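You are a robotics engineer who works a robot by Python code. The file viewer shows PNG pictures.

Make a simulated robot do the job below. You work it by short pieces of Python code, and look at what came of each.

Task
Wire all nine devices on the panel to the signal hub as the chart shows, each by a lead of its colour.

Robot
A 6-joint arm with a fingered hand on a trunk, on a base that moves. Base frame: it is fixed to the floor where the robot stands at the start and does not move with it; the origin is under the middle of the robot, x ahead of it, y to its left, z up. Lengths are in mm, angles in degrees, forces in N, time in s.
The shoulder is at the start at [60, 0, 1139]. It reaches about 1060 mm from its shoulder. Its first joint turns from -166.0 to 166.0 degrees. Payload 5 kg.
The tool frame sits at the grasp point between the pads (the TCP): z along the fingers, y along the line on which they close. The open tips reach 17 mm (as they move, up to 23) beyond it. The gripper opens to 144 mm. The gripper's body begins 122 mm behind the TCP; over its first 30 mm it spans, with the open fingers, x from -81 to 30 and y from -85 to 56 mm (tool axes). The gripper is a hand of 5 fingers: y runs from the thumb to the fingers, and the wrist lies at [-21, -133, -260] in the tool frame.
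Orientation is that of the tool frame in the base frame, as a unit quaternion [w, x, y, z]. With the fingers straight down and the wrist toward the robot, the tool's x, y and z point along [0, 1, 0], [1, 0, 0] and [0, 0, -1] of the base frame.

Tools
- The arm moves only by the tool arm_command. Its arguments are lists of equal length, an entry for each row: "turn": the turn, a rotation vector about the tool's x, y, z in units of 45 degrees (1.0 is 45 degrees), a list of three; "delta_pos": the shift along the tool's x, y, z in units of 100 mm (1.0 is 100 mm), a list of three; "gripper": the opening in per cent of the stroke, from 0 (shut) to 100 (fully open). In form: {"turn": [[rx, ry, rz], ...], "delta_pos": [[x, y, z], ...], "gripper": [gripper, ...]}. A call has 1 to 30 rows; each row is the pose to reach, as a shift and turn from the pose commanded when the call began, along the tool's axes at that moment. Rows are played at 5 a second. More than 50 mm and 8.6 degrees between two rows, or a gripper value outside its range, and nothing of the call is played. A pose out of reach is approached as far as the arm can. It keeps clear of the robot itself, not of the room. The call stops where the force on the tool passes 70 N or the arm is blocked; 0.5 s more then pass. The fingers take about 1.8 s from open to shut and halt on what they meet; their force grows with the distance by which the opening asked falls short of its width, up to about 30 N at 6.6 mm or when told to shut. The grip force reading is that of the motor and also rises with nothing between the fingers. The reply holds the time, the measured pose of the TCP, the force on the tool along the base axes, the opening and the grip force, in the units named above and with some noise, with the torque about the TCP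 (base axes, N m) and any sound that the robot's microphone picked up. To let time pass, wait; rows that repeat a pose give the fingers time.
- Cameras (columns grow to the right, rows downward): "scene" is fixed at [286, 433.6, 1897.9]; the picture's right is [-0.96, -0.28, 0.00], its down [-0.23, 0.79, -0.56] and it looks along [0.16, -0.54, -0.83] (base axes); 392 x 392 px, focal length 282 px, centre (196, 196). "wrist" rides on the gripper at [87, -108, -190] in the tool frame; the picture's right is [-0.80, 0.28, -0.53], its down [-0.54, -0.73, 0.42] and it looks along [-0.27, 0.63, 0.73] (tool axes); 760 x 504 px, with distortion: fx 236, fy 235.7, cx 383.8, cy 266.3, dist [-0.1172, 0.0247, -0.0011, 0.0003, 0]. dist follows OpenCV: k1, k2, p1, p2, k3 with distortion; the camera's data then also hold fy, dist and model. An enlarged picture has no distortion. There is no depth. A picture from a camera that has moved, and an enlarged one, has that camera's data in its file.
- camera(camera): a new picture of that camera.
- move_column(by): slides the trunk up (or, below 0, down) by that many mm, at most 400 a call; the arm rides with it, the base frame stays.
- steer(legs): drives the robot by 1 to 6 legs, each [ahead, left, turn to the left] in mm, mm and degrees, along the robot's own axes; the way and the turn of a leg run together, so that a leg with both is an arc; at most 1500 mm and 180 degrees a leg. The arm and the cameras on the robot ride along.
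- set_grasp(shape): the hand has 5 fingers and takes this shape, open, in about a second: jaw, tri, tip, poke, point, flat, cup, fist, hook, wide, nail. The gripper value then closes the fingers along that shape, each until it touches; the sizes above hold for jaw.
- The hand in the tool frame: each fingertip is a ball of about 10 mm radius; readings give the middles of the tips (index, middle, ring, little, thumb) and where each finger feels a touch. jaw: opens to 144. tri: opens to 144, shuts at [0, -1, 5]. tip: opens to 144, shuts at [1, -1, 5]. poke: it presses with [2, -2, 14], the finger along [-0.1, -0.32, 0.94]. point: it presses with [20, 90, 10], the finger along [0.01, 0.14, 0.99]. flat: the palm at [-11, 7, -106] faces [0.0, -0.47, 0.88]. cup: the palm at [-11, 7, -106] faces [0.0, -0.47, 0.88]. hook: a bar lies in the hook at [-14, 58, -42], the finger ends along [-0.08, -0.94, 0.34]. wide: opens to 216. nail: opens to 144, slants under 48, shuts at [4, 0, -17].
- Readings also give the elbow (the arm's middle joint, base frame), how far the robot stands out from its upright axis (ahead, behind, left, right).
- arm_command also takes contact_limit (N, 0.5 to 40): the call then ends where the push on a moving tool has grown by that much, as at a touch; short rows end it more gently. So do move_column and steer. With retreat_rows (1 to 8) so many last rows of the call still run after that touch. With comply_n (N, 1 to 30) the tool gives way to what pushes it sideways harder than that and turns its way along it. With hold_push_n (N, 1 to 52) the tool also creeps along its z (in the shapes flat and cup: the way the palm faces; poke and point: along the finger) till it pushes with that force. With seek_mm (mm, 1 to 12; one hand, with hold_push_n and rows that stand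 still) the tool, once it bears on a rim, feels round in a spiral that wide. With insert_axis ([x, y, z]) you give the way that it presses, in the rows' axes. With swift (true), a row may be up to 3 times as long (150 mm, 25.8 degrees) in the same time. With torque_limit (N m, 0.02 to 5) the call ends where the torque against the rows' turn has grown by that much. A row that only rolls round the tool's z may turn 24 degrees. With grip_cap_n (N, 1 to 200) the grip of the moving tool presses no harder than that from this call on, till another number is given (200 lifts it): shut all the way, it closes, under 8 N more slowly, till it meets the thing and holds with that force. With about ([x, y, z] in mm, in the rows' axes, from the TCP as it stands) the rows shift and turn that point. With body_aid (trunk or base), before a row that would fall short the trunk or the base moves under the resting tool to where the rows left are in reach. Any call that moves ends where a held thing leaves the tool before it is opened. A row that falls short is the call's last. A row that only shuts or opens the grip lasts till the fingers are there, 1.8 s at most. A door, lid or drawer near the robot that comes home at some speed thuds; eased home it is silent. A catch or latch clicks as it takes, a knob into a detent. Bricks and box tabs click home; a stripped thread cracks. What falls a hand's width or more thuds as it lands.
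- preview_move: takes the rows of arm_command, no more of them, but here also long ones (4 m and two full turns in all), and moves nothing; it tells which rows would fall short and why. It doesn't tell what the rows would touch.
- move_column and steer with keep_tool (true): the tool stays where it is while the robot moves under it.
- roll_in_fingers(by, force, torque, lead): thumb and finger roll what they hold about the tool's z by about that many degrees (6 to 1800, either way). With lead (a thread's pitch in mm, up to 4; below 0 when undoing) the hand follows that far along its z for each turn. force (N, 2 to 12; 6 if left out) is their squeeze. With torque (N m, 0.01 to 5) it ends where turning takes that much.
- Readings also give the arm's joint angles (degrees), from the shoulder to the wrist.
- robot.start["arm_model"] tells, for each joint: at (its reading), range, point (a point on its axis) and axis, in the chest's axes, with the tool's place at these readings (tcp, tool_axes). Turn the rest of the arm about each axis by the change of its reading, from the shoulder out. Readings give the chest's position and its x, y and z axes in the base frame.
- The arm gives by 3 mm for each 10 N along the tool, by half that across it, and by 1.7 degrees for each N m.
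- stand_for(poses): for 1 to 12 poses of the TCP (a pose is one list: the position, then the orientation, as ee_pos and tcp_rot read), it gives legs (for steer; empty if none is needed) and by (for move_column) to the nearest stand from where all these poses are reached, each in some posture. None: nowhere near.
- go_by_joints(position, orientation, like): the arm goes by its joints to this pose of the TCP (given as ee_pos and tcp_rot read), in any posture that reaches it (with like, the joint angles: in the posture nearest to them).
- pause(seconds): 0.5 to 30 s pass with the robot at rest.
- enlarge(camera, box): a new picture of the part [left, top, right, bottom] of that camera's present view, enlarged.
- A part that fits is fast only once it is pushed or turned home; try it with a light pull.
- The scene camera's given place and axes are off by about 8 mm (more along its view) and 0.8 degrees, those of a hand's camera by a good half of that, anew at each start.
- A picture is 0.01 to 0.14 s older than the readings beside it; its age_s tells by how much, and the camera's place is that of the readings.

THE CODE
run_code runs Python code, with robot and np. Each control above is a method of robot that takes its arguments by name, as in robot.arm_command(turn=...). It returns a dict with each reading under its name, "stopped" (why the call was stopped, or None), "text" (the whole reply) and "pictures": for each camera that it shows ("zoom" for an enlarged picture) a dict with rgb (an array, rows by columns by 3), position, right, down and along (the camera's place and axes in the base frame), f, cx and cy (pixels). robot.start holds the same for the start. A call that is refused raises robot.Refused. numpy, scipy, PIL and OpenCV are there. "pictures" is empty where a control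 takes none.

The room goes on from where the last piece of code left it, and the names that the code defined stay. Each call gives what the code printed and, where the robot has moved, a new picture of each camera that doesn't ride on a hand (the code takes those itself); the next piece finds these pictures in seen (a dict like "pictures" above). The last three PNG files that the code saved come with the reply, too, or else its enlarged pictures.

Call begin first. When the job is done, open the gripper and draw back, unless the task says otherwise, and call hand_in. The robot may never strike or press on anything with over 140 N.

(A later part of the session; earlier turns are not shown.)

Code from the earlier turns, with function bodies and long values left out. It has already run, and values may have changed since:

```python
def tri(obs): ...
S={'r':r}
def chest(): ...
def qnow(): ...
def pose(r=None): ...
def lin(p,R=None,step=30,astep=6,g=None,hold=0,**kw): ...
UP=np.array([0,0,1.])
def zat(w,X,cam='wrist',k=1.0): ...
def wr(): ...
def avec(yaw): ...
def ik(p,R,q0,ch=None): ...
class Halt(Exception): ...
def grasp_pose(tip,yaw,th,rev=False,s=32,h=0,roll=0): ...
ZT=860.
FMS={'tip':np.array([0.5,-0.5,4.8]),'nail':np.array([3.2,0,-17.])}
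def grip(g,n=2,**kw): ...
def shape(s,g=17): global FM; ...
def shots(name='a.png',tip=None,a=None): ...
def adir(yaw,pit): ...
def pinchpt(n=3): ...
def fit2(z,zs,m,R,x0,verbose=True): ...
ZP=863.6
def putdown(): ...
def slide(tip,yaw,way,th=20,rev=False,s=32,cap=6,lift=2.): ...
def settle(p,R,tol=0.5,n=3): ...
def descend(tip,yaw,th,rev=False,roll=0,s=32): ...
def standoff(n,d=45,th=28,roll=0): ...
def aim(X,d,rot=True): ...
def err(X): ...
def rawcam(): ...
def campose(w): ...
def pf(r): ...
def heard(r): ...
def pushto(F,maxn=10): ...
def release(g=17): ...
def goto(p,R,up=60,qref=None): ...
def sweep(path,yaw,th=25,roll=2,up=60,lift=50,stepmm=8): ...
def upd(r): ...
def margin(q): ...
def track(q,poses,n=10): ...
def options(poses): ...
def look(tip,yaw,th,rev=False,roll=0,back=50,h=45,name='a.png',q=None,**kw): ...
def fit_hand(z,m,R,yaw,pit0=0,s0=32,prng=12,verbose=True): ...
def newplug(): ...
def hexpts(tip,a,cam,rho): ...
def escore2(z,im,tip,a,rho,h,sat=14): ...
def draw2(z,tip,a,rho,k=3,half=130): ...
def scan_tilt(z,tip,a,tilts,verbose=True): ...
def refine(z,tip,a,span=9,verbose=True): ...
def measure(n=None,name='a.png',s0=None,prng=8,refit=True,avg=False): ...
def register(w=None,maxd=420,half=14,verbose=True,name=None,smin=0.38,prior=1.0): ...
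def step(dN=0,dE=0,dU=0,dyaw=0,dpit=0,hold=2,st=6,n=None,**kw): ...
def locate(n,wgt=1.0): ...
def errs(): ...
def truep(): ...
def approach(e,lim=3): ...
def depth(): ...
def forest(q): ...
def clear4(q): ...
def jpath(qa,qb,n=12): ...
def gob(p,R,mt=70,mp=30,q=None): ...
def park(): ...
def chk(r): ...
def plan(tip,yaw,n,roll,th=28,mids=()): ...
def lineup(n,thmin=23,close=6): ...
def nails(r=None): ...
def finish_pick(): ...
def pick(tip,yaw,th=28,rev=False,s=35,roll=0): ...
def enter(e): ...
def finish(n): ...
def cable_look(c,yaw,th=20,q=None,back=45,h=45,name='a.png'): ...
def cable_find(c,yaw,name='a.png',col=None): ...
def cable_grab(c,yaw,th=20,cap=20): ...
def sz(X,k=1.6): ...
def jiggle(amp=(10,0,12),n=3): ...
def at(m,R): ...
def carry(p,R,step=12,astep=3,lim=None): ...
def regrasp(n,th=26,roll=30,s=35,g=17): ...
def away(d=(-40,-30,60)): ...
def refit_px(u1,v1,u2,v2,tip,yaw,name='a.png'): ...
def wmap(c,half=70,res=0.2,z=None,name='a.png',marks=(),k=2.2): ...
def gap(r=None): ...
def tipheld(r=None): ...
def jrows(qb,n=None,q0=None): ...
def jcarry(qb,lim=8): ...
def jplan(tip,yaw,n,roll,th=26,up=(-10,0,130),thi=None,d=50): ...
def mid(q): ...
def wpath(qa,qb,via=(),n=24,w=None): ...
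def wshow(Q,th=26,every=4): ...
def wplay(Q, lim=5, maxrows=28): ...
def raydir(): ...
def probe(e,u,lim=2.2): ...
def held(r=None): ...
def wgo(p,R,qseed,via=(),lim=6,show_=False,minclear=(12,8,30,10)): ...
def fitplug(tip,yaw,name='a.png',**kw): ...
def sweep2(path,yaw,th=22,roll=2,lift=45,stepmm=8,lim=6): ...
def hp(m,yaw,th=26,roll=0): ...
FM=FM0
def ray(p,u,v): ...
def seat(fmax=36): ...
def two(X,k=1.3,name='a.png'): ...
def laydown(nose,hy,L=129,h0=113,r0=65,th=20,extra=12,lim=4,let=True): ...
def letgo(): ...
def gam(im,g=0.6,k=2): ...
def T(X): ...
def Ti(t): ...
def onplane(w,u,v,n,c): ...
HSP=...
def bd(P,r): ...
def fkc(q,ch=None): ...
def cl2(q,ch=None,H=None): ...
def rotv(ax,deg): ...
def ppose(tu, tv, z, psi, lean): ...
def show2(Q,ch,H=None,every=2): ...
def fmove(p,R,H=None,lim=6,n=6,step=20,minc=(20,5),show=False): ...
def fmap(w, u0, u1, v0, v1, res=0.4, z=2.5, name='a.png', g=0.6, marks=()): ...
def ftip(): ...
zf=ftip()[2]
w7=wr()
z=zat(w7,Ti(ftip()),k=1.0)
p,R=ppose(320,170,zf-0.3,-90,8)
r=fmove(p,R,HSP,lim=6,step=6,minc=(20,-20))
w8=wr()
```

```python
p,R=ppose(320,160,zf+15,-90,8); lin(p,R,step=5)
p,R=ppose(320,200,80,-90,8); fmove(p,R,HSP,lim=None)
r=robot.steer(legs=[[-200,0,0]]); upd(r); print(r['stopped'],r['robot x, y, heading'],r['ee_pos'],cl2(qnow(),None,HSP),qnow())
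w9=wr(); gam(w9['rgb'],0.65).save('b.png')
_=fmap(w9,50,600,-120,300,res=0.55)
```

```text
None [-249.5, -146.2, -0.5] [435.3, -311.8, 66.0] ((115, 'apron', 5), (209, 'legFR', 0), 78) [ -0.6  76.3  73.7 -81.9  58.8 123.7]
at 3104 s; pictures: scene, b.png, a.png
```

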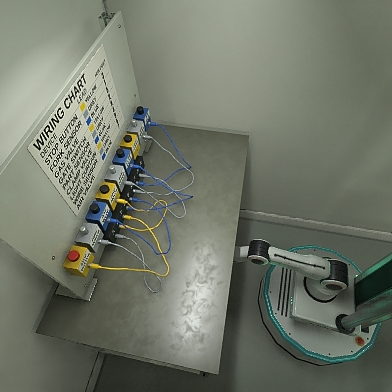

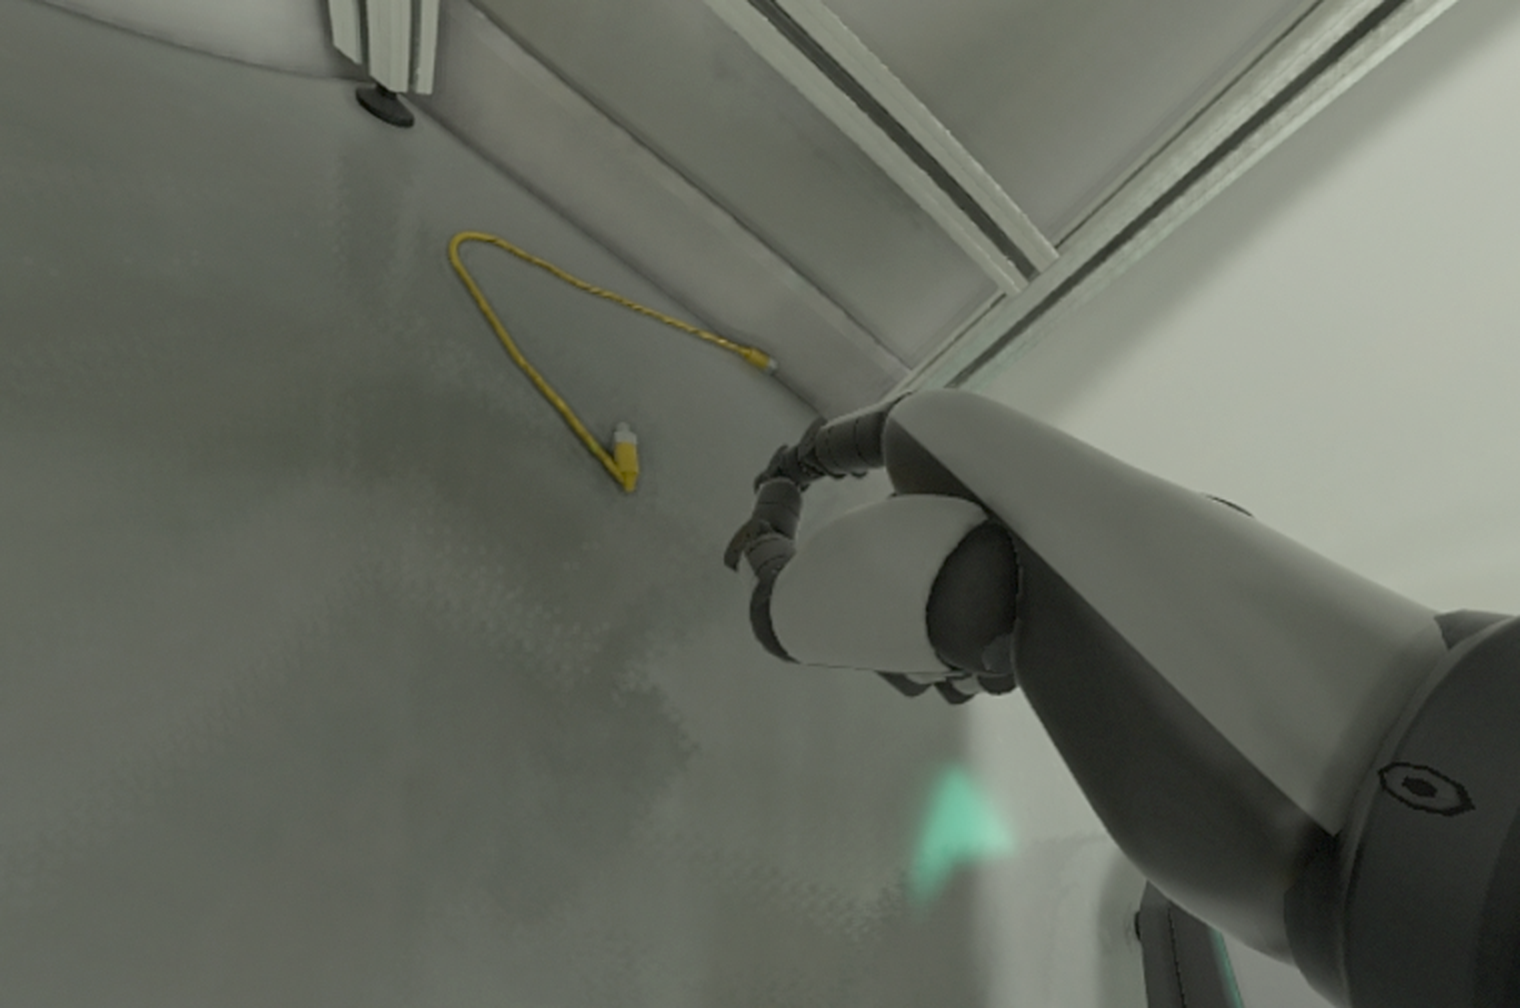

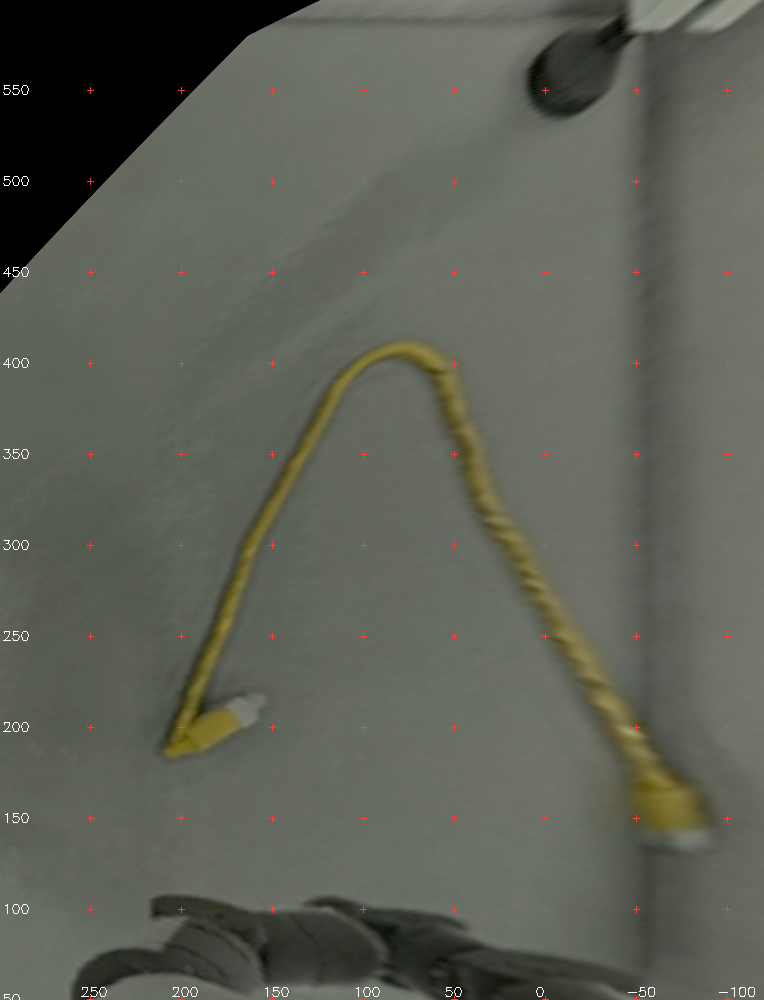

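```python
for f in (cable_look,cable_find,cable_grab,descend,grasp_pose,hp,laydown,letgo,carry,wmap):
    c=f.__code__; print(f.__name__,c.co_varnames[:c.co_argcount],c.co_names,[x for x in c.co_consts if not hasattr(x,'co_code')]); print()
print(FM,FMS,ZT,ZP)
```

```text
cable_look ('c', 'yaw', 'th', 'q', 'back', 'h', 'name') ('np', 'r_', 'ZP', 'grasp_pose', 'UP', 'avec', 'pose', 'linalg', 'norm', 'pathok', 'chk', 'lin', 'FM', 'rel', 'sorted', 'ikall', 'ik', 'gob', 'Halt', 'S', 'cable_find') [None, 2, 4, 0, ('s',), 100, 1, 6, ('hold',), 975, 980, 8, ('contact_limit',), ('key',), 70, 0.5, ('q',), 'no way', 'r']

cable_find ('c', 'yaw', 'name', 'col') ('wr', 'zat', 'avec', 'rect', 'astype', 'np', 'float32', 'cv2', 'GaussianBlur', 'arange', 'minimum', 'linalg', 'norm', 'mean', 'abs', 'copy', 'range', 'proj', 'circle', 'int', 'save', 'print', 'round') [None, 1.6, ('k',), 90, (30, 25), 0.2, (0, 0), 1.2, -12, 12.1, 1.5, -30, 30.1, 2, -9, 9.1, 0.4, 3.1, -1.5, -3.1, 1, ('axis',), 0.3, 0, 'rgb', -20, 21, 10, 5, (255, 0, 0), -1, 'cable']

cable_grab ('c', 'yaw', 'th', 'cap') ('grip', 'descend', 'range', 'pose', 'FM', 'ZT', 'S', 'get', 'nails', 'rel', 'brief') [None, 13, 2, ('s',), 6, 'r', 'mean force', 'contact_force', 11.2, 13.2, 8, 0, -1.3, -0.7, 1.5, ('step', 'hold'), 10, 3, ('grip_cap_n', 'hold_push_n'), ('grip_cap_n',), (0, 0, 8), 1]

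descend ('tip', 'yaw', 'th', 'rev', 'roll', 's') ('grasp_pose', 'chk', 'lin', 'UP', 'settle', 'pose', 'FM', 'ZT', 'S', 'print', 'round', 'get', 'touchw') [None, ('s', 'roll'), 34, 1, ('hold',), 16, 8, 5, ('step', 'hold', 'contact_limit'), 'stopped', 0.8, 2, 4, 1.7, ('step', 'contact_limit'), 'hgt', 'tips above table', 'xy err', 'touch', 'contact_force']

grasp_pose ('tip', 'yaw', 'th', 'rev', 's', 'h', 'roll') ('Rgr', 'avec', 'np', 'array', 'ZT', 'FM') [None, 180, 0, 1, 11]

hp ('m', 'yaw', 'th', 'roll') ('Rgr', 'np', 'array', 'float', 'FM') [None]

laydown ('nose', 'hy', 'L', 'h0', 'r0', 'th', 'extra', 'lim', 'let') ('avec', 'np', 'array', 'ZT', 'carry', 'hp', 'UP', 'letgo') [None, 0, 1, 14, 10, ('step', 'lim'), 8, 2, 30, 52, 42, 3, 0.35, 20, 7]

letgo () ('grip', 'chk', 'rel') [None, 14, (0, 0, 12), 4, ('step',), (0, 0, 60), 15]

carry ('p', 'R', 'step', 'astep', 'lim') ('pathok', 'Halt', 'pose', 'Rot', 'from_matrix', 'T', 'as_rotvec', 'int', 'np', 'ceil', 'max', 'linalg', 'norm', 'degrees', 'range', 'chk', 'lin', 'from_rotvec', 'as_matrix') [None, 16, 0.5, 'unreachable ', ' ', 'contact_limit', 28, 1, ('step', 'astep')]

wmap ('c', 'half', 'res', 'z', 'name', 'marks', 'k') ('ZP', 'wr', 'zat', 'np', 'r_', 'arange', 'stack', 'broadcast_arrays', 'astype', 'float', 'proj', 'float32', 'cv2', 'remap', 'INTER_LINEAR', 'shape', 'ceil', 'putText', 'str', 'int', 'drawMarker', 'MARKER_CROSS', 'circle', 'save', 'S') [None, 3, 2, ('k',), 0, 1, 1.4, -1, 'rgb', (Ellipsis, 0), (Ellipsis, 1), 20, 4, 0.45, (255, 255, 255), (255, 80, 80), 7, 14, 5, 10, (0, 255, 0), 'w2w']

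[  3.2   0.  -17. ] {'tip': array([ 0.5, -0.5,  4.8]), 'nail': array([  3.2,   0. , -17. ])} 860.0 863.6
at 3104 s; pictures: none, as the robot has not moved
```

```python
ZT=0.0; ZP=3.0
cF=Ti([266,175,3]); yawF=4.4+np.degrees(np.arctan2(162-190,300-220)); print(cF,yawF)
pg,Rg=grasp_pose(cF,yawF,20,s=0)
pl=pg+UP*45-avec(yawF)*45
for bx,by in [(-250,-146),(-200,-146),(-160,-146),(-120,-146),(-160,-200)]:
    ch=(np.array([bx-2,by-2,597.]),np.eye(3))
    for nm,p in (('grab',pg),('look',pl),('lift',pg+[-30,40,150])):
        q,err=ik(p,Rg,qnow(),ch); print((bx,by),nm,np.round(q),round(err,1),cl2(q,ch))
```

```text
[ 609.79 -427.11    3.  ] -14.890046219188735
(-250, -146) grab [ 10. 102.  27. -65.  53. 121.] 57.9 ((230, 'railR', 23), (153, 'railR', 4), 20)
(-250, -146) look [  9. 110.   9. -66.  67. 110.] 0.4 ((230, 'railR', 23), (131, 'railR', 4), 47)
(-250, -146) lift [  7.  84.  43. -69.  62. 121.] 0.0 ((152, 'apron', 7), (134, 'railR', 3), 152)
(-200, -146) grab [ 10. 117.   2. -65.  65. 109.] 21.2 ((221, 'railR', 23), (147, 'railR', 4), 7)
(-200, -146) look [ 10.  89.  51. -77.  52. 137.] 0.0 ((159, 'apron', 5), (131, 'railR', 4), 47)
(-200, -146) lift [  7.  74.  63. -74.  55. 134.] 0.0 ((79, 'apron', 5), (134, 'railR', 3), 152)
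(-160, -146) grab [ 11.  99.  37. -74.  53. 132.] 0.0 ((211, 'apron', 5), (144, 'railR', 4), 2)
(-160, -146) look [ 11.  83.  64. -84.  48. 148.] 0.0 ((111, 'apron', 5), (131, 'railR', 4), 47)
(-160, -146) lift [  8.  69.  75. -79.  51. 143.] 0.0 ((34, 'apron', 5), (134, 'railR', 3), 152)
(-120, -146) grab [ 12.  91.  54. -82.  48. 146.] 0.0 ((155, 'apron', 5), (144, 'railR', 4), 2)
(-120, -146) look [ 11.  79.  75. -91.  45. 159.] 0.0 ((77, 'apron', 5), (131, 'railR', 4), 47)
(-120, -146) lift [  8.  64.  85. -84.  48. 151.] 0.0 ((-4, 'apron', 5), (134, 'railR', 3), 152)
(-160, -200) grab [  6.  97.  41. -75.  55. 136.] 0.0 ((198, 'apron', 5), (144, 'railR', 4), 2)
(-160, -200) look [  6.  82.  67. -82.  50. 151.] 0.0 ((104, 'apron', 5), (131, 'railR', 4), 47)
(-160, -200) lift [  3.  68.  76. -78.  54. 145.] 0.0 ((31, 'apron', 5), (134, 'railR', 3), 152)
at 3104 s; pictures: none, as the robot has not moved
```

```python
shape('nail',13)
r=robot.steer(legs=[[100,0,0]]); upd(r); print(r['stopped'],r['robot x, y, heading'],r['ee_pos'],cl2(qnow()),qnow())
fmove(pl,Rg,lim=None)
print(qnow())
o=cable_find(cF,yawF); print(o)
```

```text
None [-150.0, -150.1, -0.1] [535.1, -311.5, 67.5] ((65, 'apron', 5), (226, 'railR', 3), 73) [ -0.6  76.2  73.8 -81.8  58.9 123.6]
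[ 10.4  81.5  67.8 -85.3  46.7 151.5]
cable [ 609.43 -428.46    3.  ] -14.890046219188735 69.1
(array([ 609.43, -428.46,    3.  ]), np.float64(-14.890046219188735))
at 3111 s; pictures: scene, a.png
```

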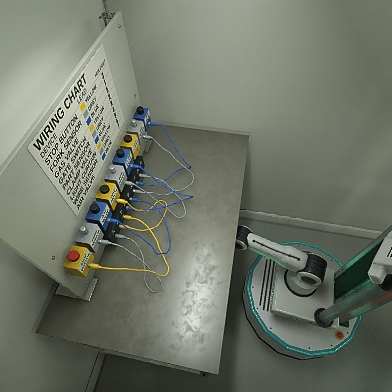

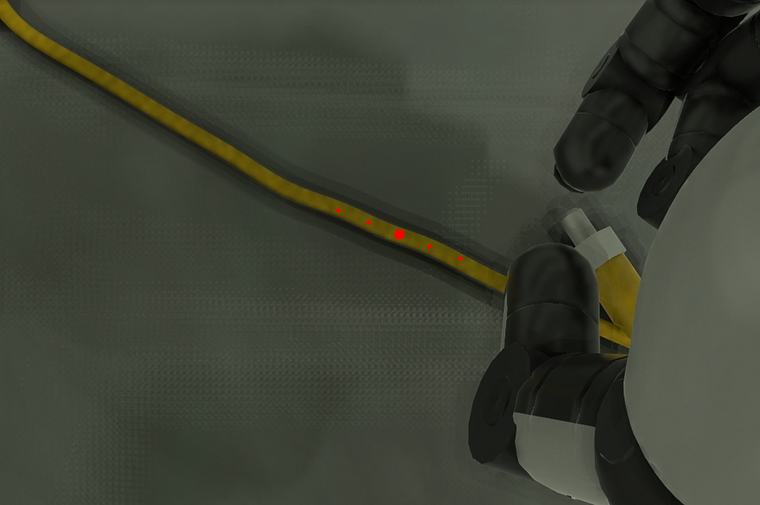

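```python
c2=o[0]+avec(o[1])*6
cable_grab(c2,o[1],16)
print(pose(),qnow(),cl2(qnow()))
w=wr(); z=zat(w,pose()[0]+pose()[1]@FM,k=1.5); gam(z['rgb'],0.6,1.4).save('a.png')
```

```text
STOPPED: stopped in row 12: the force on the tool changed by as much as was asked; the commanded po
tips above table 10.9 xy err [ 0.05 -1.  ] touch [None, None, None, None, [-1.8, -12.1, -6.9]] [None, [614.5, -418.3, -0.2]] [0.8, 0.5, 1.8]
{'ee_pos': [615.2, -430.4, 0.8], 'contact_force': [-0.2, 0.1, 0.3], 'mean force': None, 'gripper_width': 0.0, 'gripper_force': 9.2, 'touch': None} tips [6.1, 6.4, -15.4] [3.7, -12.1, -18.5] []
(array([ 615.2, -430.4,    0.8]), array([[ 0.93, -0.26,  0.27],
       [-0.25, -0.97, -0.07],
       [ 0.28, -0.  , -0.96]])) [ 10.9  98.1  36.9 -70.7  55.8 124.6] ((201, 'apron', 5), (136, 'railR', 4), 9)
at 3122 s; pictures: scene, a.png
```

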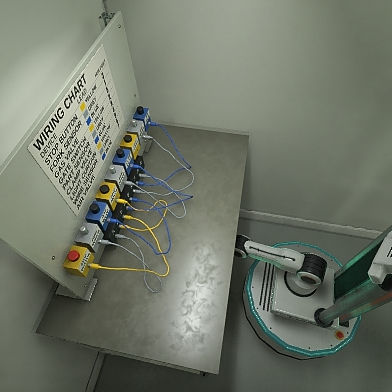

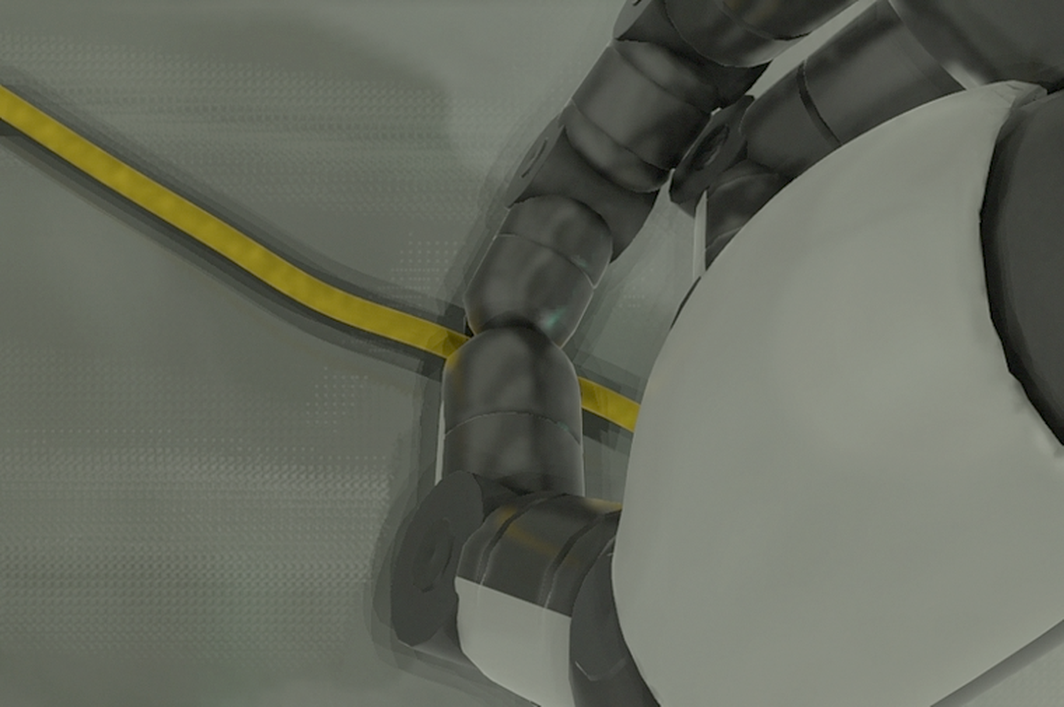

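```python
p,R=pose(); lin(p+[0,0,30],R,step=6)
w=wr(); z=zat(w,pose()[0]+pose()[1]@FM,k=1.5); gam(z['rgb'],0.6,1.4).save('a.png'); print(S['r'].get('touch'))
```

```text
None
at 3124 s; pictures: scene, a.png
```

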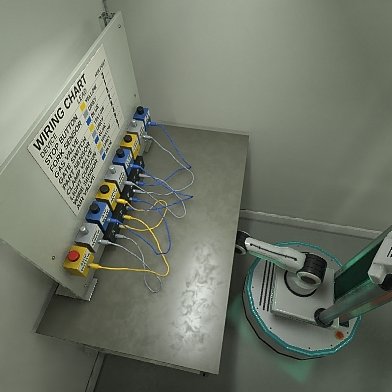

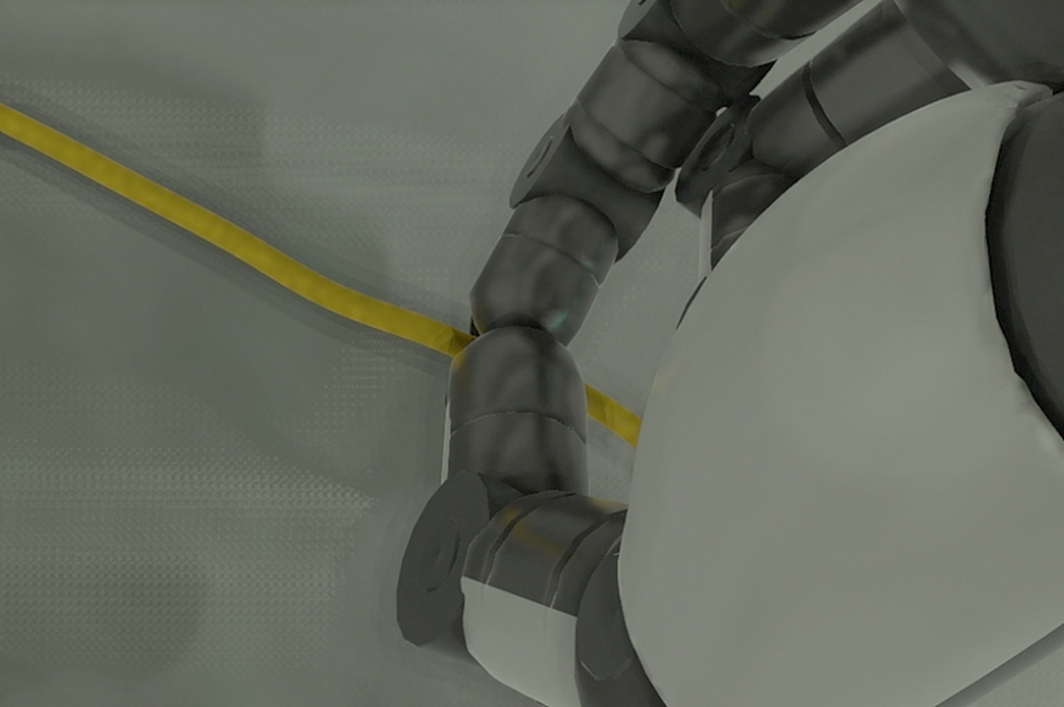

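```python
p,R=pose()
p1,R1=hp(np.array([600,-300,125.]),-20,8)
r=fmove(p1,R1,lim=5,step=10,show=True); print(r['stopped'])
w=wr(); gam(w['rgb'],0.6,1.4).save('a.png')
```

```text
[  9.  89.  47. -70.  58. 126.] ((147, 'apron', 5), (130, 'railR', 4), 52) 0.0037237189142225965
[  7.  87.  49. -69.  60. 124.] ((132, 'apron', 5), (146, 'railR', 4), 65) 0.0028457865228569755
[  5.  85.  50. -67.  63. 123.] ((120, 'apron', 5), (163, 'railR', 4), 78) 0.0023669185994129437
[  4.  84.  52. -66.  66. 122.] ((109, 'apron', 5), (165, 'railB', 13), 91) 0.002106965046738786
[  2.  82.  52. -65.  69. 120.] ((100, 'apron', 5), (163, 'railB', 13), 103) 0.0019686759561391067
[  0.  81.  52. -63.  73. 118.] ((92, 'apron', 5), (162, 'railB', 13), 116) 0.0019139959679443474
None
at 3130 s; pictures: scene, a.png
```

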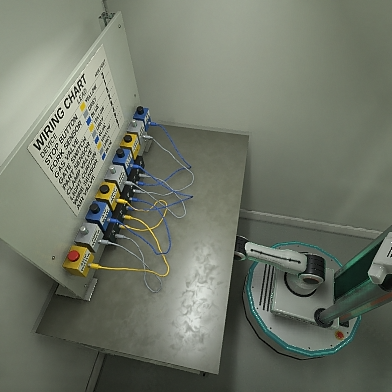

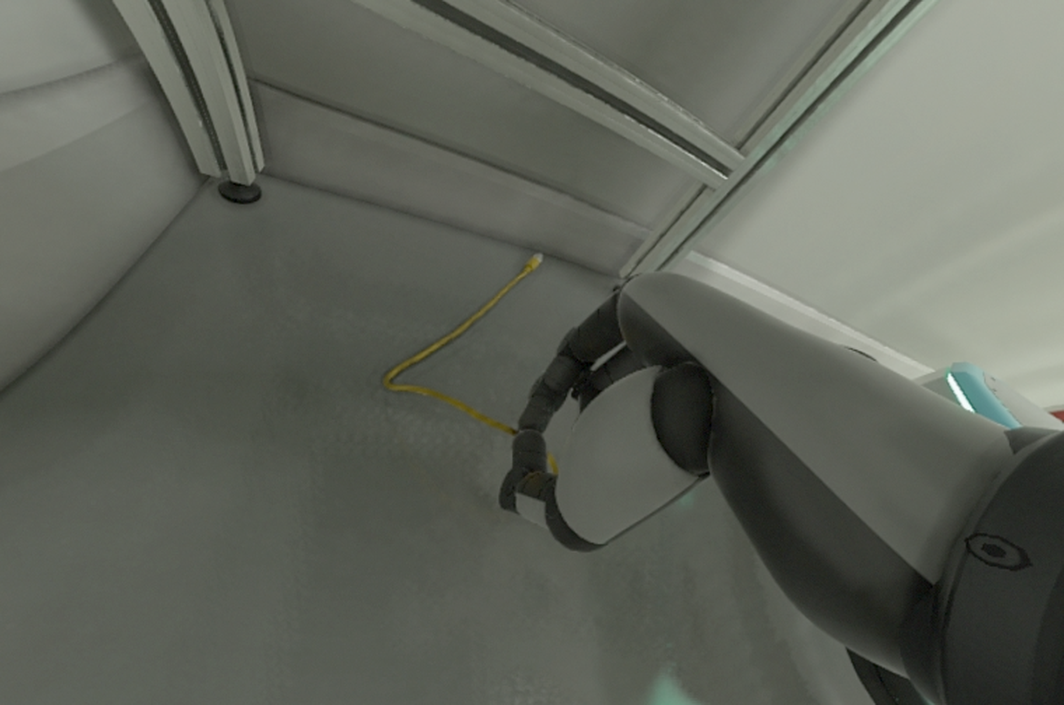

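```python
r=robot.steer(legs=[[-110,145,0]],contact_limit=8); upd(r); print(r['stopped'],r['robot x, y, heading'],r['ee_pos'],cl2(qnow()),qnow())
w=wr(); gam(w['rgb'],0.6,1.4).save('a.png')
q=qnow()
ch=chest()
for m,yaw,th in [((400,-170,170),-20,5),((300,-190,220),-30,0),((200,-220,260),-40,0),((150,-250,300),-45,0)]:
    p,R=hp(np.array(m,float),yaw,th); q,err=ik(p,R,q,ch); print(m,np.round(q),round(err,1),cl2(q,ch))
for dz in (150,300,450,545):
    ch2=(ch[0]+[0,0,dz],ch[1]); print(dz,cl2(q,ch2),np.round(fkc(q,ch2)[2][4]))
for m,yaw,th in [((150,-250,1000),-45,0),((150,-250,1200),-45,0),((150,-250,1400),-45,0),((150,-250,1400),-45,20),((250,-250,1400),-45,0),((400,-250,1400),-45,0),((400,-250,1400),-45,20)]:
    p,R=hp(np.array(m,float),yaw,th); q,err=ik(p,R,q,ch2); print(m,th,np.round(q),round(err,1),cl2(q,ch2))
```

```text
None [-259.4, -5.5, -0.2] [491.2, -154.0, 107.6] ((131, 'apron', 5), (258, 'railB', 13), 116) [  0.2  80.2  53.5 -63.8  72.  119. ]
(400, -170, 170) [  2.  63.  82. -64.  64. 127.] 0.0 ((74, 'apron', 8), (323, 'apron', 12), 161)
(300, -190, 220) [  6.  50.  98. -59.  66. 127.] 0.0 ((63, 'apron', 11), (270, 'apron', 12), 211)
(200, -220, 260) [ 12.  39. 114. -58.  64. 132.] 0.0 ((94, 'apron', 11), (232, 'apron', 12), 251)
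(150, -250, 300) [ 18.  30. 120. -58.  65. 131.] 0.0 ((118, 'apron', 14), (201, 'apron', 12), 291)
150 ((50, 'apron', 16), (65, 'apron', 12), 441) [ 227. -138.  693.]
300 ((1, 'top', 17), (5, 'top', 12), 591) [ 227. -138.  843.]
450 ((63, 'top', 23), (50, 'top', 13), 741) [ 227. -138.  993.]
545 ((138, 'top', 23), (85, 'top', 6), 836) [ 227. -138. 1088.]
(150, -250, 1000) 0 [ 18.  12. 119. -59.  85. 110.] 0.0 ((283, 'top', 23), (168, 'top', 5), 991)
(150, -250, 1200) 0 [ 18.  -0. 103. -72. 117.  80.] 0.0 ((420, 'post', 5), (350, 'top', 5), 1191)
(150, -250, 1400) 0 [  18.    4.   70. -117.  164.   23.] 26.7 ((419, 'post', 5), (378, 'wall', 3), 1400)
(150, -250, 1400) 20 [ 12.  -9.  87. -91. 132.  71.] 0.0 ((425, 'post', 8), (405, 'wall', 3), 1391)
(250, -250, 1400) 0 [  11.   44.   14. -164.  164.  -89.] 346.9 ((413, 'post', 2), (320, 'wall', 3), 1484)
(400, -250, 1400) 0 [   7.   43.   27. -164.  164.  -62.] 311.5 ((401, 'post', 3), (345, 'wall', 3), 1428)
(400, -250, 1400) 20 [   4.   39.   25. -164.  164.  -15.] 213.0 ((393, 'post', 4), (372, 'wall', 2), 1463)
at 3135 s; pictures: scene, a.png
```

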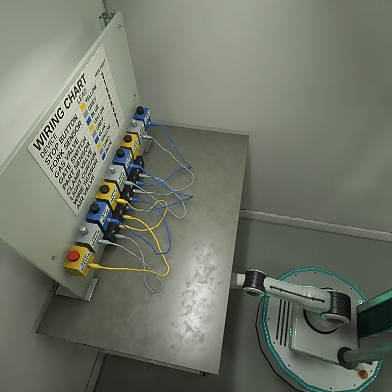

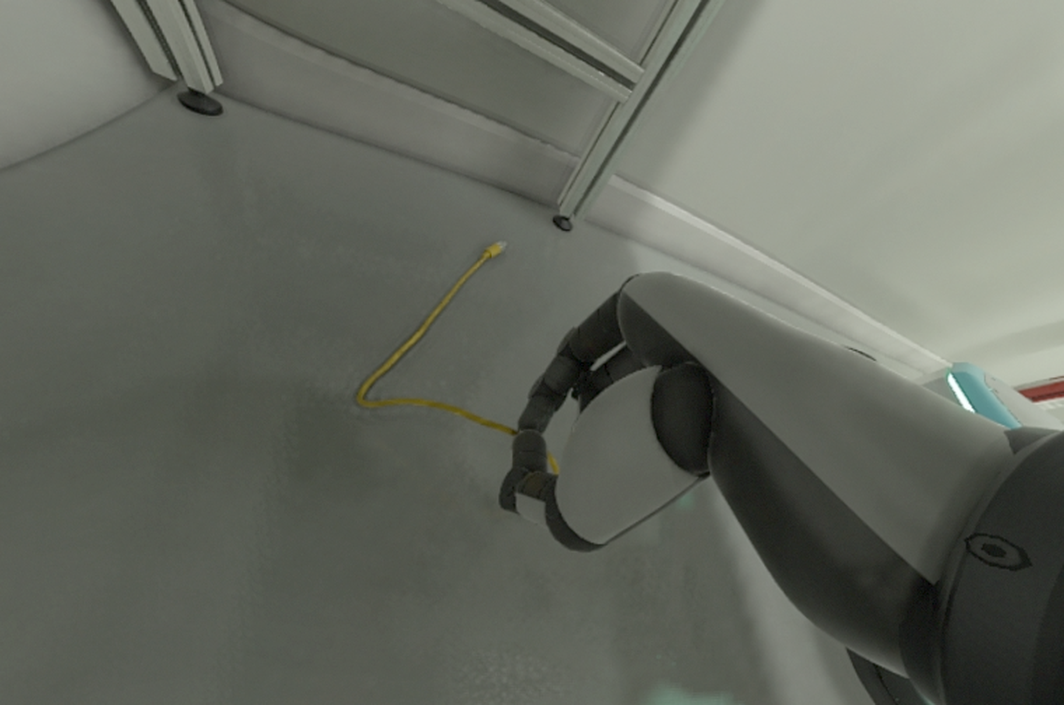

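```python
q=qnow(); ch=chest()
WP=[((400,-170,170),-20,5,0),((290,-220,210),-30,0,0),((180,-280,250),-40,0,0),((70,-340,290),-45,0,0)]
for m,yaw,th,ro in WP:
    p,R=hp(np.array(m,float),yaw,th,ro); q,err=ik(p,R,q,ch); print(m,np.round(q),round(err,1),cl2(q,ch))
for dz in (150,225,300,375,450,542):
    ch2=(ch[0]+[0,0,dz],ch[1]); print(dz,cl2(q,ch2),np.round(fkc(q,ch2)[2][4]))
WP2=[((90,-340,1000),-45,0,-10),((120,-340,1200),-45,0,-25),((150,-340,1410),-45,0,-40),((400,-400,1410),-45,0,-45),((420,-420,1300),-50,0,-35),((420,-300,1150),-60,0,-20),((420,-100,1000),-60,10,0)]
for m,yaw,th,ro in WP2:
    p,R=hp(np.array(m,float),yaw,th,ro); q,err=ik(p,R,q,ch2); print(m,th,np.round(q),round(err,1),cl2(q,ch2))
```

```text
(400, -170, 170) [  2.  63.  82. -64.  64. 127.] 0.0 ((74, 'apron', 8), (323, 'apron', 12), 161)
(290, -220, 210) [  9.  51.  98. -61.  64. 127.] 0.0 ((71, 'apron', 10), (280, 'apron', 12), 201)
(180, -280, 250) [ 19.  40. 114. -62.  60. 132.] 0.0 ((109, 'apron', 11), (245, 'apron', 12), 241)
(70, -340, 290) [ 33.  29. 126. -67.  56. 131.] 0.0 ((178, 'top', 11), (246, 'apron', 12), 281)
150 ((128, 'apron', 16), (137, 'apron', 12), 431) [ 147. -228.  683.]
225 ((104, 'top', 17), (107, 'top', 12), 506) [ 147. -228.  758.]
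300 ((88, 'top', 17), (91, 'top', 12), 581) [ 147. -228.  833.]
375 ((95, 'top', 17), (79, 'top', 13), 656) [ 147. -228.  908.]
450 ((130, 'top', 20), (94, 'top', 13), 731) [ 147. -228.  983.]
542 ((183, 'top', 23), (159, 'top', 13), 823) [ 147. -228. 1075.]
(90, -340, 1000) 0 [ 26.  13. 121. -72.  85. 109.] 0.0 ((280, 'top', 23), (206, 'top', 5), 988)
(120, -340, 1200) 0 [ 19.   9. 103. -97. 124.  78.] 0.0 ((420, 'top', 23), (322, 'wall', 3), 1174)
(150, -340, 1410) 0 [  15.   14.   76. -154.  164.   19.] 25.9 ((417, 'post', 4), (323, 'wall', 2), 1385)
(400, -400, 1410) 0 [  13.   65.    2. -164.  164.  -11.] 94.5 ((334, 'top', 5), (277, 'wall', 2), 1316)
(420, -420, 1300) 0 [  15.   70.    2. -164.  164.  -11.] 115.3 ((306, 'top', 5), (248, 'wall', 3), 1262)
(420, -300, 1150) 0 [  10.   76.    4. -164.  164.  -52.] 294.2 ((263, 'top', 5), (293, 'wall', 3), 1167)
(420, -100, 1000) 10 [  -5.   77.   13. -164.  164.  -55.] 438.9 ((253, 'top', 5), (229, 'top', 13), 1091)
at 3135 s; pictures: none, as the robot has not moved
```

```python
for bx in (-260,-150):
  ch2=(np.array([bx-2,-7,1139.]),np.eye(3))
  for m in [(170,-330,1410),(420,-400,1410)]:
    print(bx,m)
    for yaw in (-45,0,30,60,90):
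        out=[]
        for th,ro in ((0,-30),(0,-50),(20,-30),(30,0),(45,0),(20,30)):
            p,R=hp(np.array(m,float),yaw,th,ro)
            q,err=ik(p,R,np.array([25,10,80,-70,90,90.]),ch2)
            if err<1 and margin(q)>12: out.append(((th,ro),np.round(q).astype(int).tolist()))
        print('  ',yaw,out)
```

```text
-260 (170, -330, 1410)
   -45 [((20, -30), [11, 2, 87, -119, 135, 64]), ((30, 0), [20, -8, 87, -82, 112, 84]), ((45, 0), [16, -16, 101, -84, 97, 107]), ((20, 30), [39, -4, 75, -48, 115, 66])]
   0 [((0, -30), [14, -14, 101, -94, 94, 53]), ((0, -50), [9, -16, 115, -118, 97, 69]), ((20, -30), [20, -27, 114, -81, 67, 72]), ((30, 0), [40, -22, 99, -33, 68, 44]), ((45, 0), [46, -29, 111, -13, 50, 46]), ((20, 30), [50, 0, 70, -31, 114, 15])]
   30 [((0, -30), [30, -29, 112, -57, 49, 36]), ((0, -50), [25, -36, 129, -100, 40, 81]), ((20, -30), [48, -33, 118, 2, 30, 0]), ((30, 0), [57, -16, 95, 5, 73, -11]), ((45, 0), [65, -18, 102, 26, 71, -20]), ((20, 30), [53, 9, 59, -29, 125, -22])]
   60 [((0, -30), [56, -28, 111, 29, 45, -56]), ((0, -50), [60, -35, 128, -81, -34, 96]), ((20, -30), [68, -20, 108, 46, 68, -75]), ((30, 0), [64, -2, 81, 12, 98, -53]), ((45, 0), [69, 1, 84, 22, 104, -56]), ((20, 30), [53, 21, 43, -41, 148, -64])]
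   90 [((0, -30), [69, -12, 99, 40, 86, -103]), ((0, -50), [74, -14, 114, -65, -88, 107]), ((20, -30), [71, 1, 89, 35, 107, -105]), ((30, 0), [63, 16, 59, -1, 132, -89]), ((45, 0), [65, 22, 58, 0, 144, -90])]
-260 (420, -400, 1410)
   -45 [((45, 0), [16, 32, 43, -87, 106, 95])]
   0 [((0, -30), [15, 34, 41, -94, 100, 40]), ((0, -50), [12, 27, 64, -115, 94, 63]), ((20, -30), [18, 16, 70, -82, 69, 72]), ((30, 0), [29, 21, 53, -43, 77, 52]), ((45, 0), [31, 10, 73, -32, 50, 69])]
   30 [((0, -30), [23, 13, 72, -65, 54, 42]), ((0, -50), [20, 7, 91, -107, 46, 87]), ((20, -30), [31, 6, 83, -35, 28, 41]), ((30, 0), [39, 23, 50, -10, 73, 10]), ((45, 0), [44, 17, 65, 14, 58, 7])]
   60 [((0, -30), [36, 9, 76, 4, 33, -22]), ((0, -50), [37, 3, 97, -46, -11, 50]), ((20, -30), [45, 13, 74, 40, 45, -51])]
   90 [((0, -30), [48, 22, 59, 37, 66, -79]), ((0, -50), [50, 16, 81, -73, -59, 100]), ((20, -30), [52, 39, 37, 37, 91, -77])]
-150 (170, -330, 1410)
   -45 [((20, -30), [15, -15, 104, -115, 129, 66]), ((30, 0), [27, -24, 101, -78, 107, 80]), ((45, 0), [23, -32, 113, -79, 93, 101]), ((20, 30), [52, -16, 86, -44, 114, 55])]
   0 [((0, -30), [20, -31, 114, -90, 89, 49]), ((0, -50), [12, -35, 129, -115, 92, 66]), ((20, -30), [33, -43, 123, -68, 59, 59]), ((30, 0), [58, -33, 107, -18, 70, 22]), ((45, 0), [70, -38, 116, 8, 60, 14]), ((20, 30), [64, -9, 80, -28, 116, 1])]
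   30 [((0, -30), [47, -43, 120, -31, 44, 9]), ((20, -30), [73, -42, 123, 32, 49, -42]), ((30, 0), [76, -23, 100, 10, 86, -32]), ((45, 0), [84, -22, 106, 26, 90, -39]), ((20, 30), [66, -1, 71, -28, 128, -36])]
   60 [((0, -30), [79, -35, 116, 37, 68, -81]), ((0, -50), [86, -41, 132, -75, -66, 109]), ((20, -30), [88, -23, 111, 41, 91, -91]), ((30, 0), [79, -8, 87, 9, 112, -70]), ((45, 0), [83, -3, 89, 15, 121, -72]), ((20, 30), [64, 9, 60, -39, 146, -74])]
   90 [((0, -30), [86, -16, 102, 33, 106, -119]), ((0, -50), [92, -16, 115, -57, -111, 117]), ((20, -30), [85, -3, 93, 24, 127, -121]), ((30, 0), [75, 9, 69, -11, 146, -108])]
-150 (420, -400, 1410)
   -45 [((20, -30), [15, 32, 47, -121, 134, 53]), ((30, 0), [22, 20, 54, -84, 115, 77]), ((45, 0), [19, 9, 74, -82, 95, 105]), ((20, 30), [36, 28, 32, -60, 132, 58])]
   0 [((0, -30), [18, 11, 74, -91, 90, 51]), ((0, -50), [14, 8, 90, -116, 90, 71]), ((20, -30), [23, -2, 92, -81, 63, 75]), ((30, 0), [35, 3, 76, -36, 68, 50]), ((45, 0), [39, -5, 91, -22, 46, 59])]
   30 [((0, -30), [28, -4, 91, -60, 47, 42]), ((0, -50), [26, -9, 109, -109, 40, 92]), ((20, -30), [39, -9, 99, -16, 24, 23]), ((30, 0), [48, 7, 71, -1, 69, 0]), ((45, 0), [53, 4, 81, 22, 61, -6])]
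   60 [((0, -30), [45, -5, 92, 21, 35, -41]), ((0, -50), [47, -11, 110, -64, -21, 73]), ((20, -30), [55, 1, 88, 46, 54, -64]), ((30, 0), [54, 23, 49, 9, 97, -41]), ((45, 0), [59, 24, 54, 22, 98, -41])]
   90 [((0, -30), [57, 9, 76, 41, 73, -91]), ((0, -50), [60, 5, 94, -69, -71, 101]), ((20, -30), [60, 23, 61, 39, 96, -90])]
at 3135 s; pictures: none, as the robot has not moved
```

```python
for m,yaw,th,ro in WP:
    p,R=hp(np.array(m,float),yaw,th,ro); r=fmove(p,R,lim=6,step=12)
    if r['stopped']: raise Halt(r['stopped'])
w=wr(); gam(w['rgb'],0.6,1.2).save('a.png'); print(qnow(),cl2(qnow()))
r=robot.move_column(by=270,contact_limit=8); upd(r); print(r['stopped'],r['ee_pos'],cl2(qnow()))
w=wr(); gam(w['rgb'],0.6,1.2).save('b.png')
```

```text
[ 32.7  28.5 126.4 -67.2  55.9 131. ] ((176, 'top', 11), (245, 'apron', 12), 281)
None [67.8, -338.0, 543.8] ((88, 'top', 17), (92, 'top', 12), 552)
at 3175 s; pictures: scene, a.png, b.png
```

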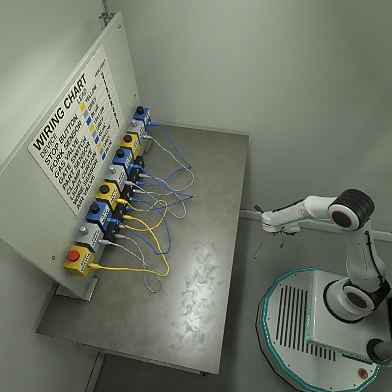

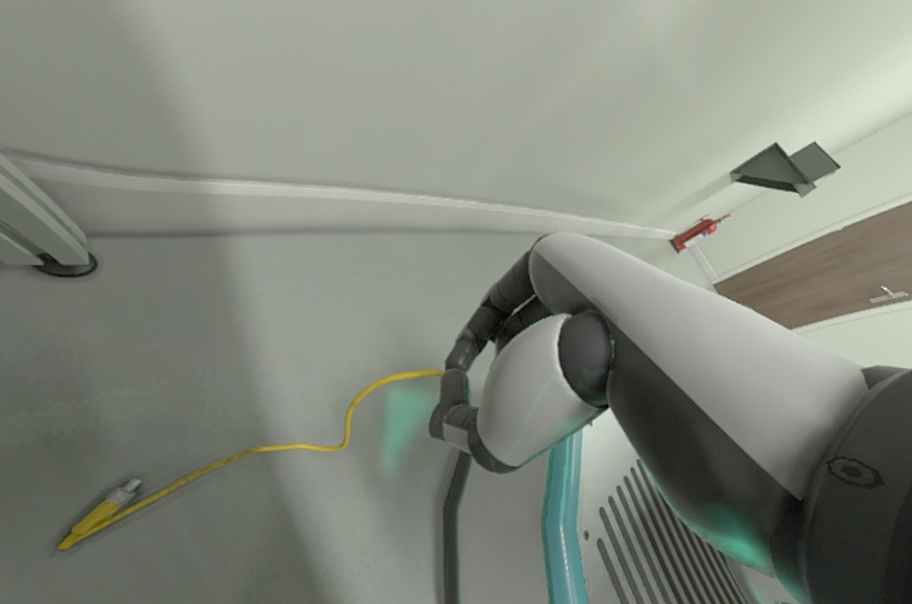

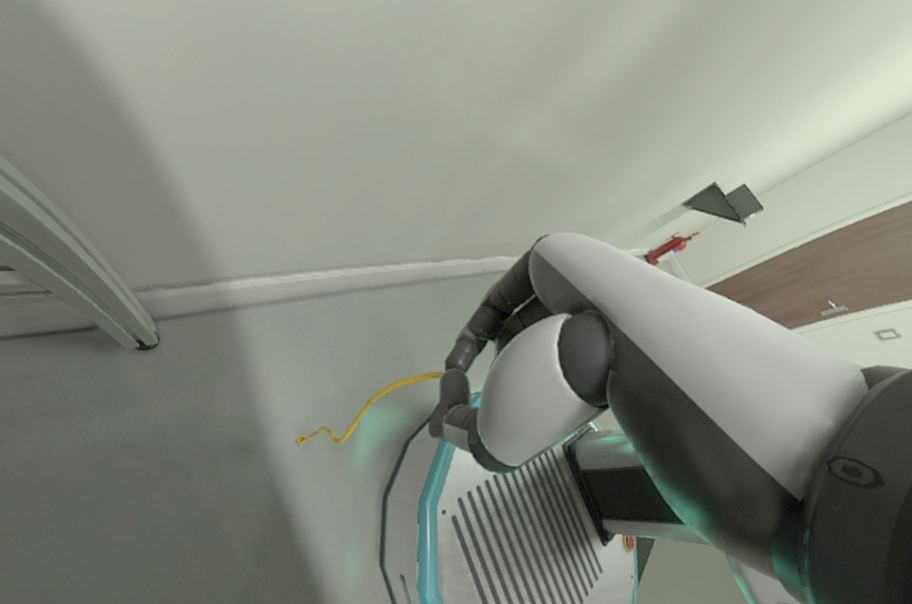

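```python
r=robot.move_column(by=272,contact_limit=8); upd(r); print(r['stopped'],r['ee_pos'],r['chest position'],cl2(qnow()))
ZT=860.0; ZP=863.6
for m,yaw,th,ro in [((90,-340,1000),-35,0,-5),((120,-340,1200),-18,8,-15),((150,-340,1410),0,15,-30)]:
    p,R=hp(np.array(m,float),yaw,th,ro); r=fmove(p,R,lim=None,step=15)
    if r['stopped']: raise Halt(r['stopped'])
robot.pause(seconds=2)
print(qnow())
w=wr(); gam(w['rgb'],0.8,1.2).save('a.png')
sc=robot.camera(camera='scene')['pictures']['scene']
z=robot.enlarge(camera='scene',box=[180,40,380,240])['pictures']['zoom']; gam(z['rgb'],0.9,2.2).save('b.png')
```

```text
None [68.8, -336.6, 814.8] [-257.9, -4.8, 1139.2] ((181, 'top', 23), (158, 'top', 13), 823)
[ 21.4 -26.7 112.6 -82.1  70.8  66.2]
at 3209 s; pictures: scene, a.png, b.png
```

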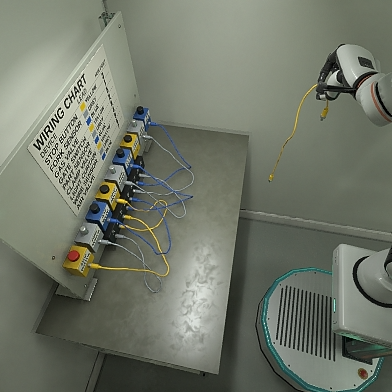

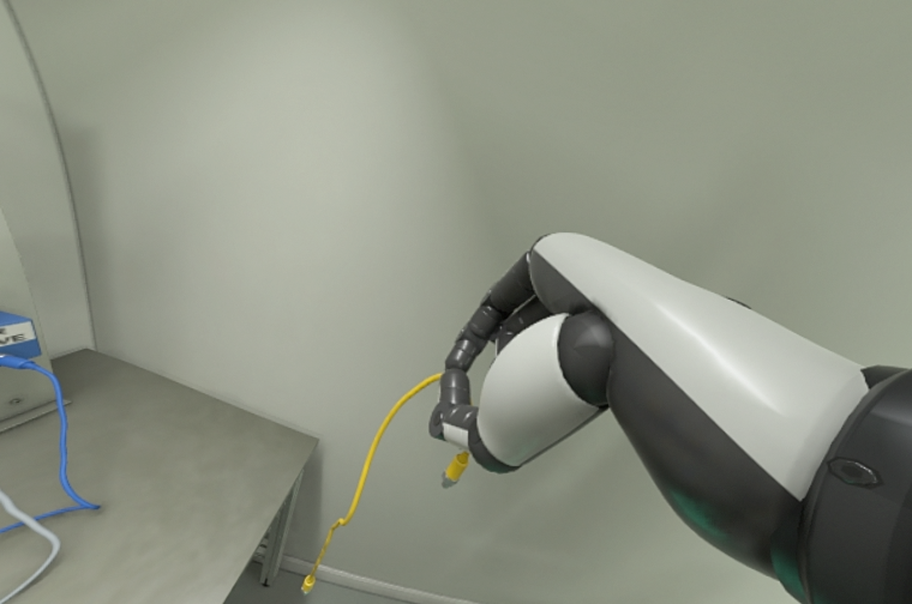

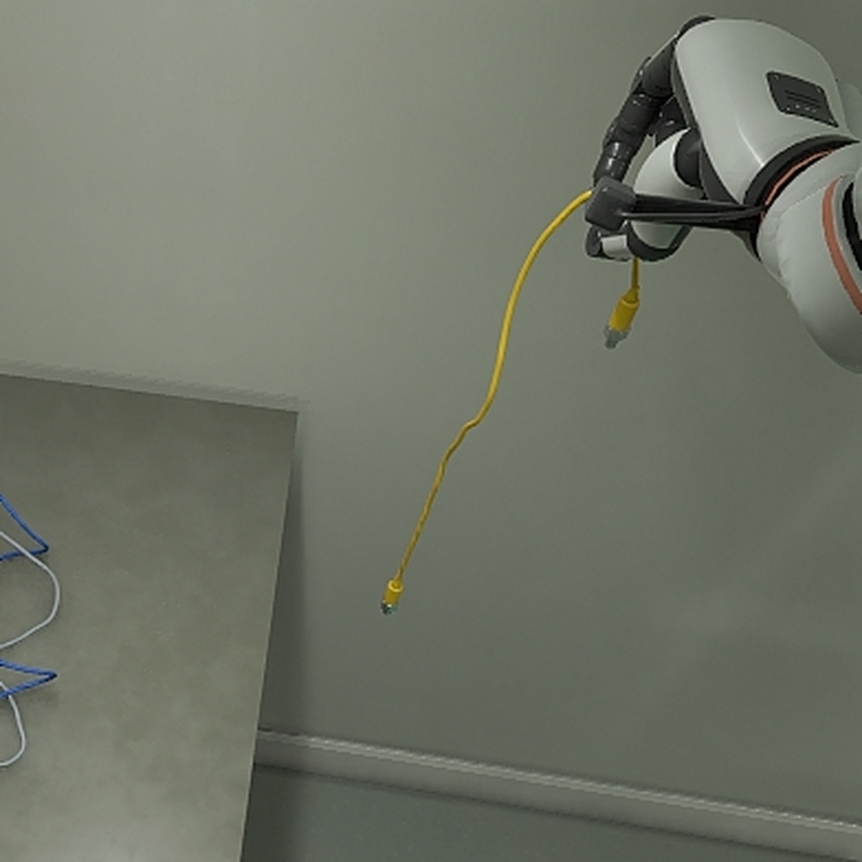

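```python
p,R=pose(); ring=p+R@FM
far=tri([(w,305/1.2,592/1.2),(z,388/2.2,612/2.2)]); near=tri([(w,446/1.2,486/1.2),(z,611/2.2,346/2.2)])
kink=tri([(w,340/1.2,523/1.2),(z,474/2.2,424/2.2)])
print(ring,far,near,kink)
```

```text
[ 148.71 -337.8  1411.1 ] (array([ 193.3 , -335.77,  958.  ]), [1.77, 1.77]) (array([ 114.88, -316.3 , 1320.08]), [3.8, 3.8]) (array([ 184.58, -297.49, 1244.67]), [1.23, 1.23])
at 3209 s; pictures: none, as the robot has not moved
```

```python
ch2=(np.array([-150,-7,1139.]),np.eye(3)); q=qnow()
WP3=[((415,-420,1400),0,15,-30),((420,-430,1322),0,15,-28),((400,-410,1296),-3,15,-26),((378,-378,1262),-6,15,-24),((400,-200,1165),-25,15,-12),((412,-90,1055),-45,15,-3),((415,-10,975),-55,15,0),((430,-90,875),-55,15,0)]
for m,yaw,th,ro in WP3:
    p,R=hp(np.array(m,float),yaw,th,ro); q,err=ik(p,R,q,ch2); print(m,np.round(q),round(err,1),cl2(q,ch2))
r=robot.steer(legs=[[110,0,0]],contact_limit=8); upd(r); print(r['stopped'],r['robot x, y, heading'])
for m,yaw,th,ro in WP3[:1]:
    p,R=hp(np.array(m,float),yaw,th,ro); r=fmove(p,R,lim=None,step=8)
robot.pause(seconds=3)
w=wr(); gam(w['rgb'],0.8,1.2).save('a.png')
```

```text
(415, -420, 1400) [ 24.   1.  89. -82.  66.  71.] 0.0 ((373, 'wall', 23), (219, 'wall', 3), 1370)
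(420, -430, 1322) [ 25.   3.  97. -83.  60.  82.] 0.0 ((359, 'wall', 23), (206, 'wall', 3), 1293)
(400, -410, 1296) [ 23.   1. 102. -85.  64.  85.] 0.0 ((378, 'top', 0), (226, 'wall', 3), 1269)
(378, -378, 1262) [ 20.  -2. 109. -86.  68.  90.] 0.0 ((378, 'top', 0), (258, 'wall', 3), 1237)
(400, -200, 1165) [ -0.   9. 104. -81. 100. 102.] 0.0 ((378, 'top', 0), (289, 'top', 5), 1151)
(412, -90, 1055) [ -8.  23.  97. -67. 107. 124.] 0.0 ((308, 'top', 23), (183, 'top', 0), 1045)
(415, -10, 975) [-14.  33.  93. -57. 105. 140.] 0.0 ((233, 'top', 23), (102, 'top', 0), 966)
(430, -90, 875) [ -6.  43.  93. -55.  89. 146.] 0.0 ((133, 'top', 23), (2, 'top', 0), 866)
None [-152.3, -7.0, -0.2]
at 3220 s; pictures: scene, a.png
```

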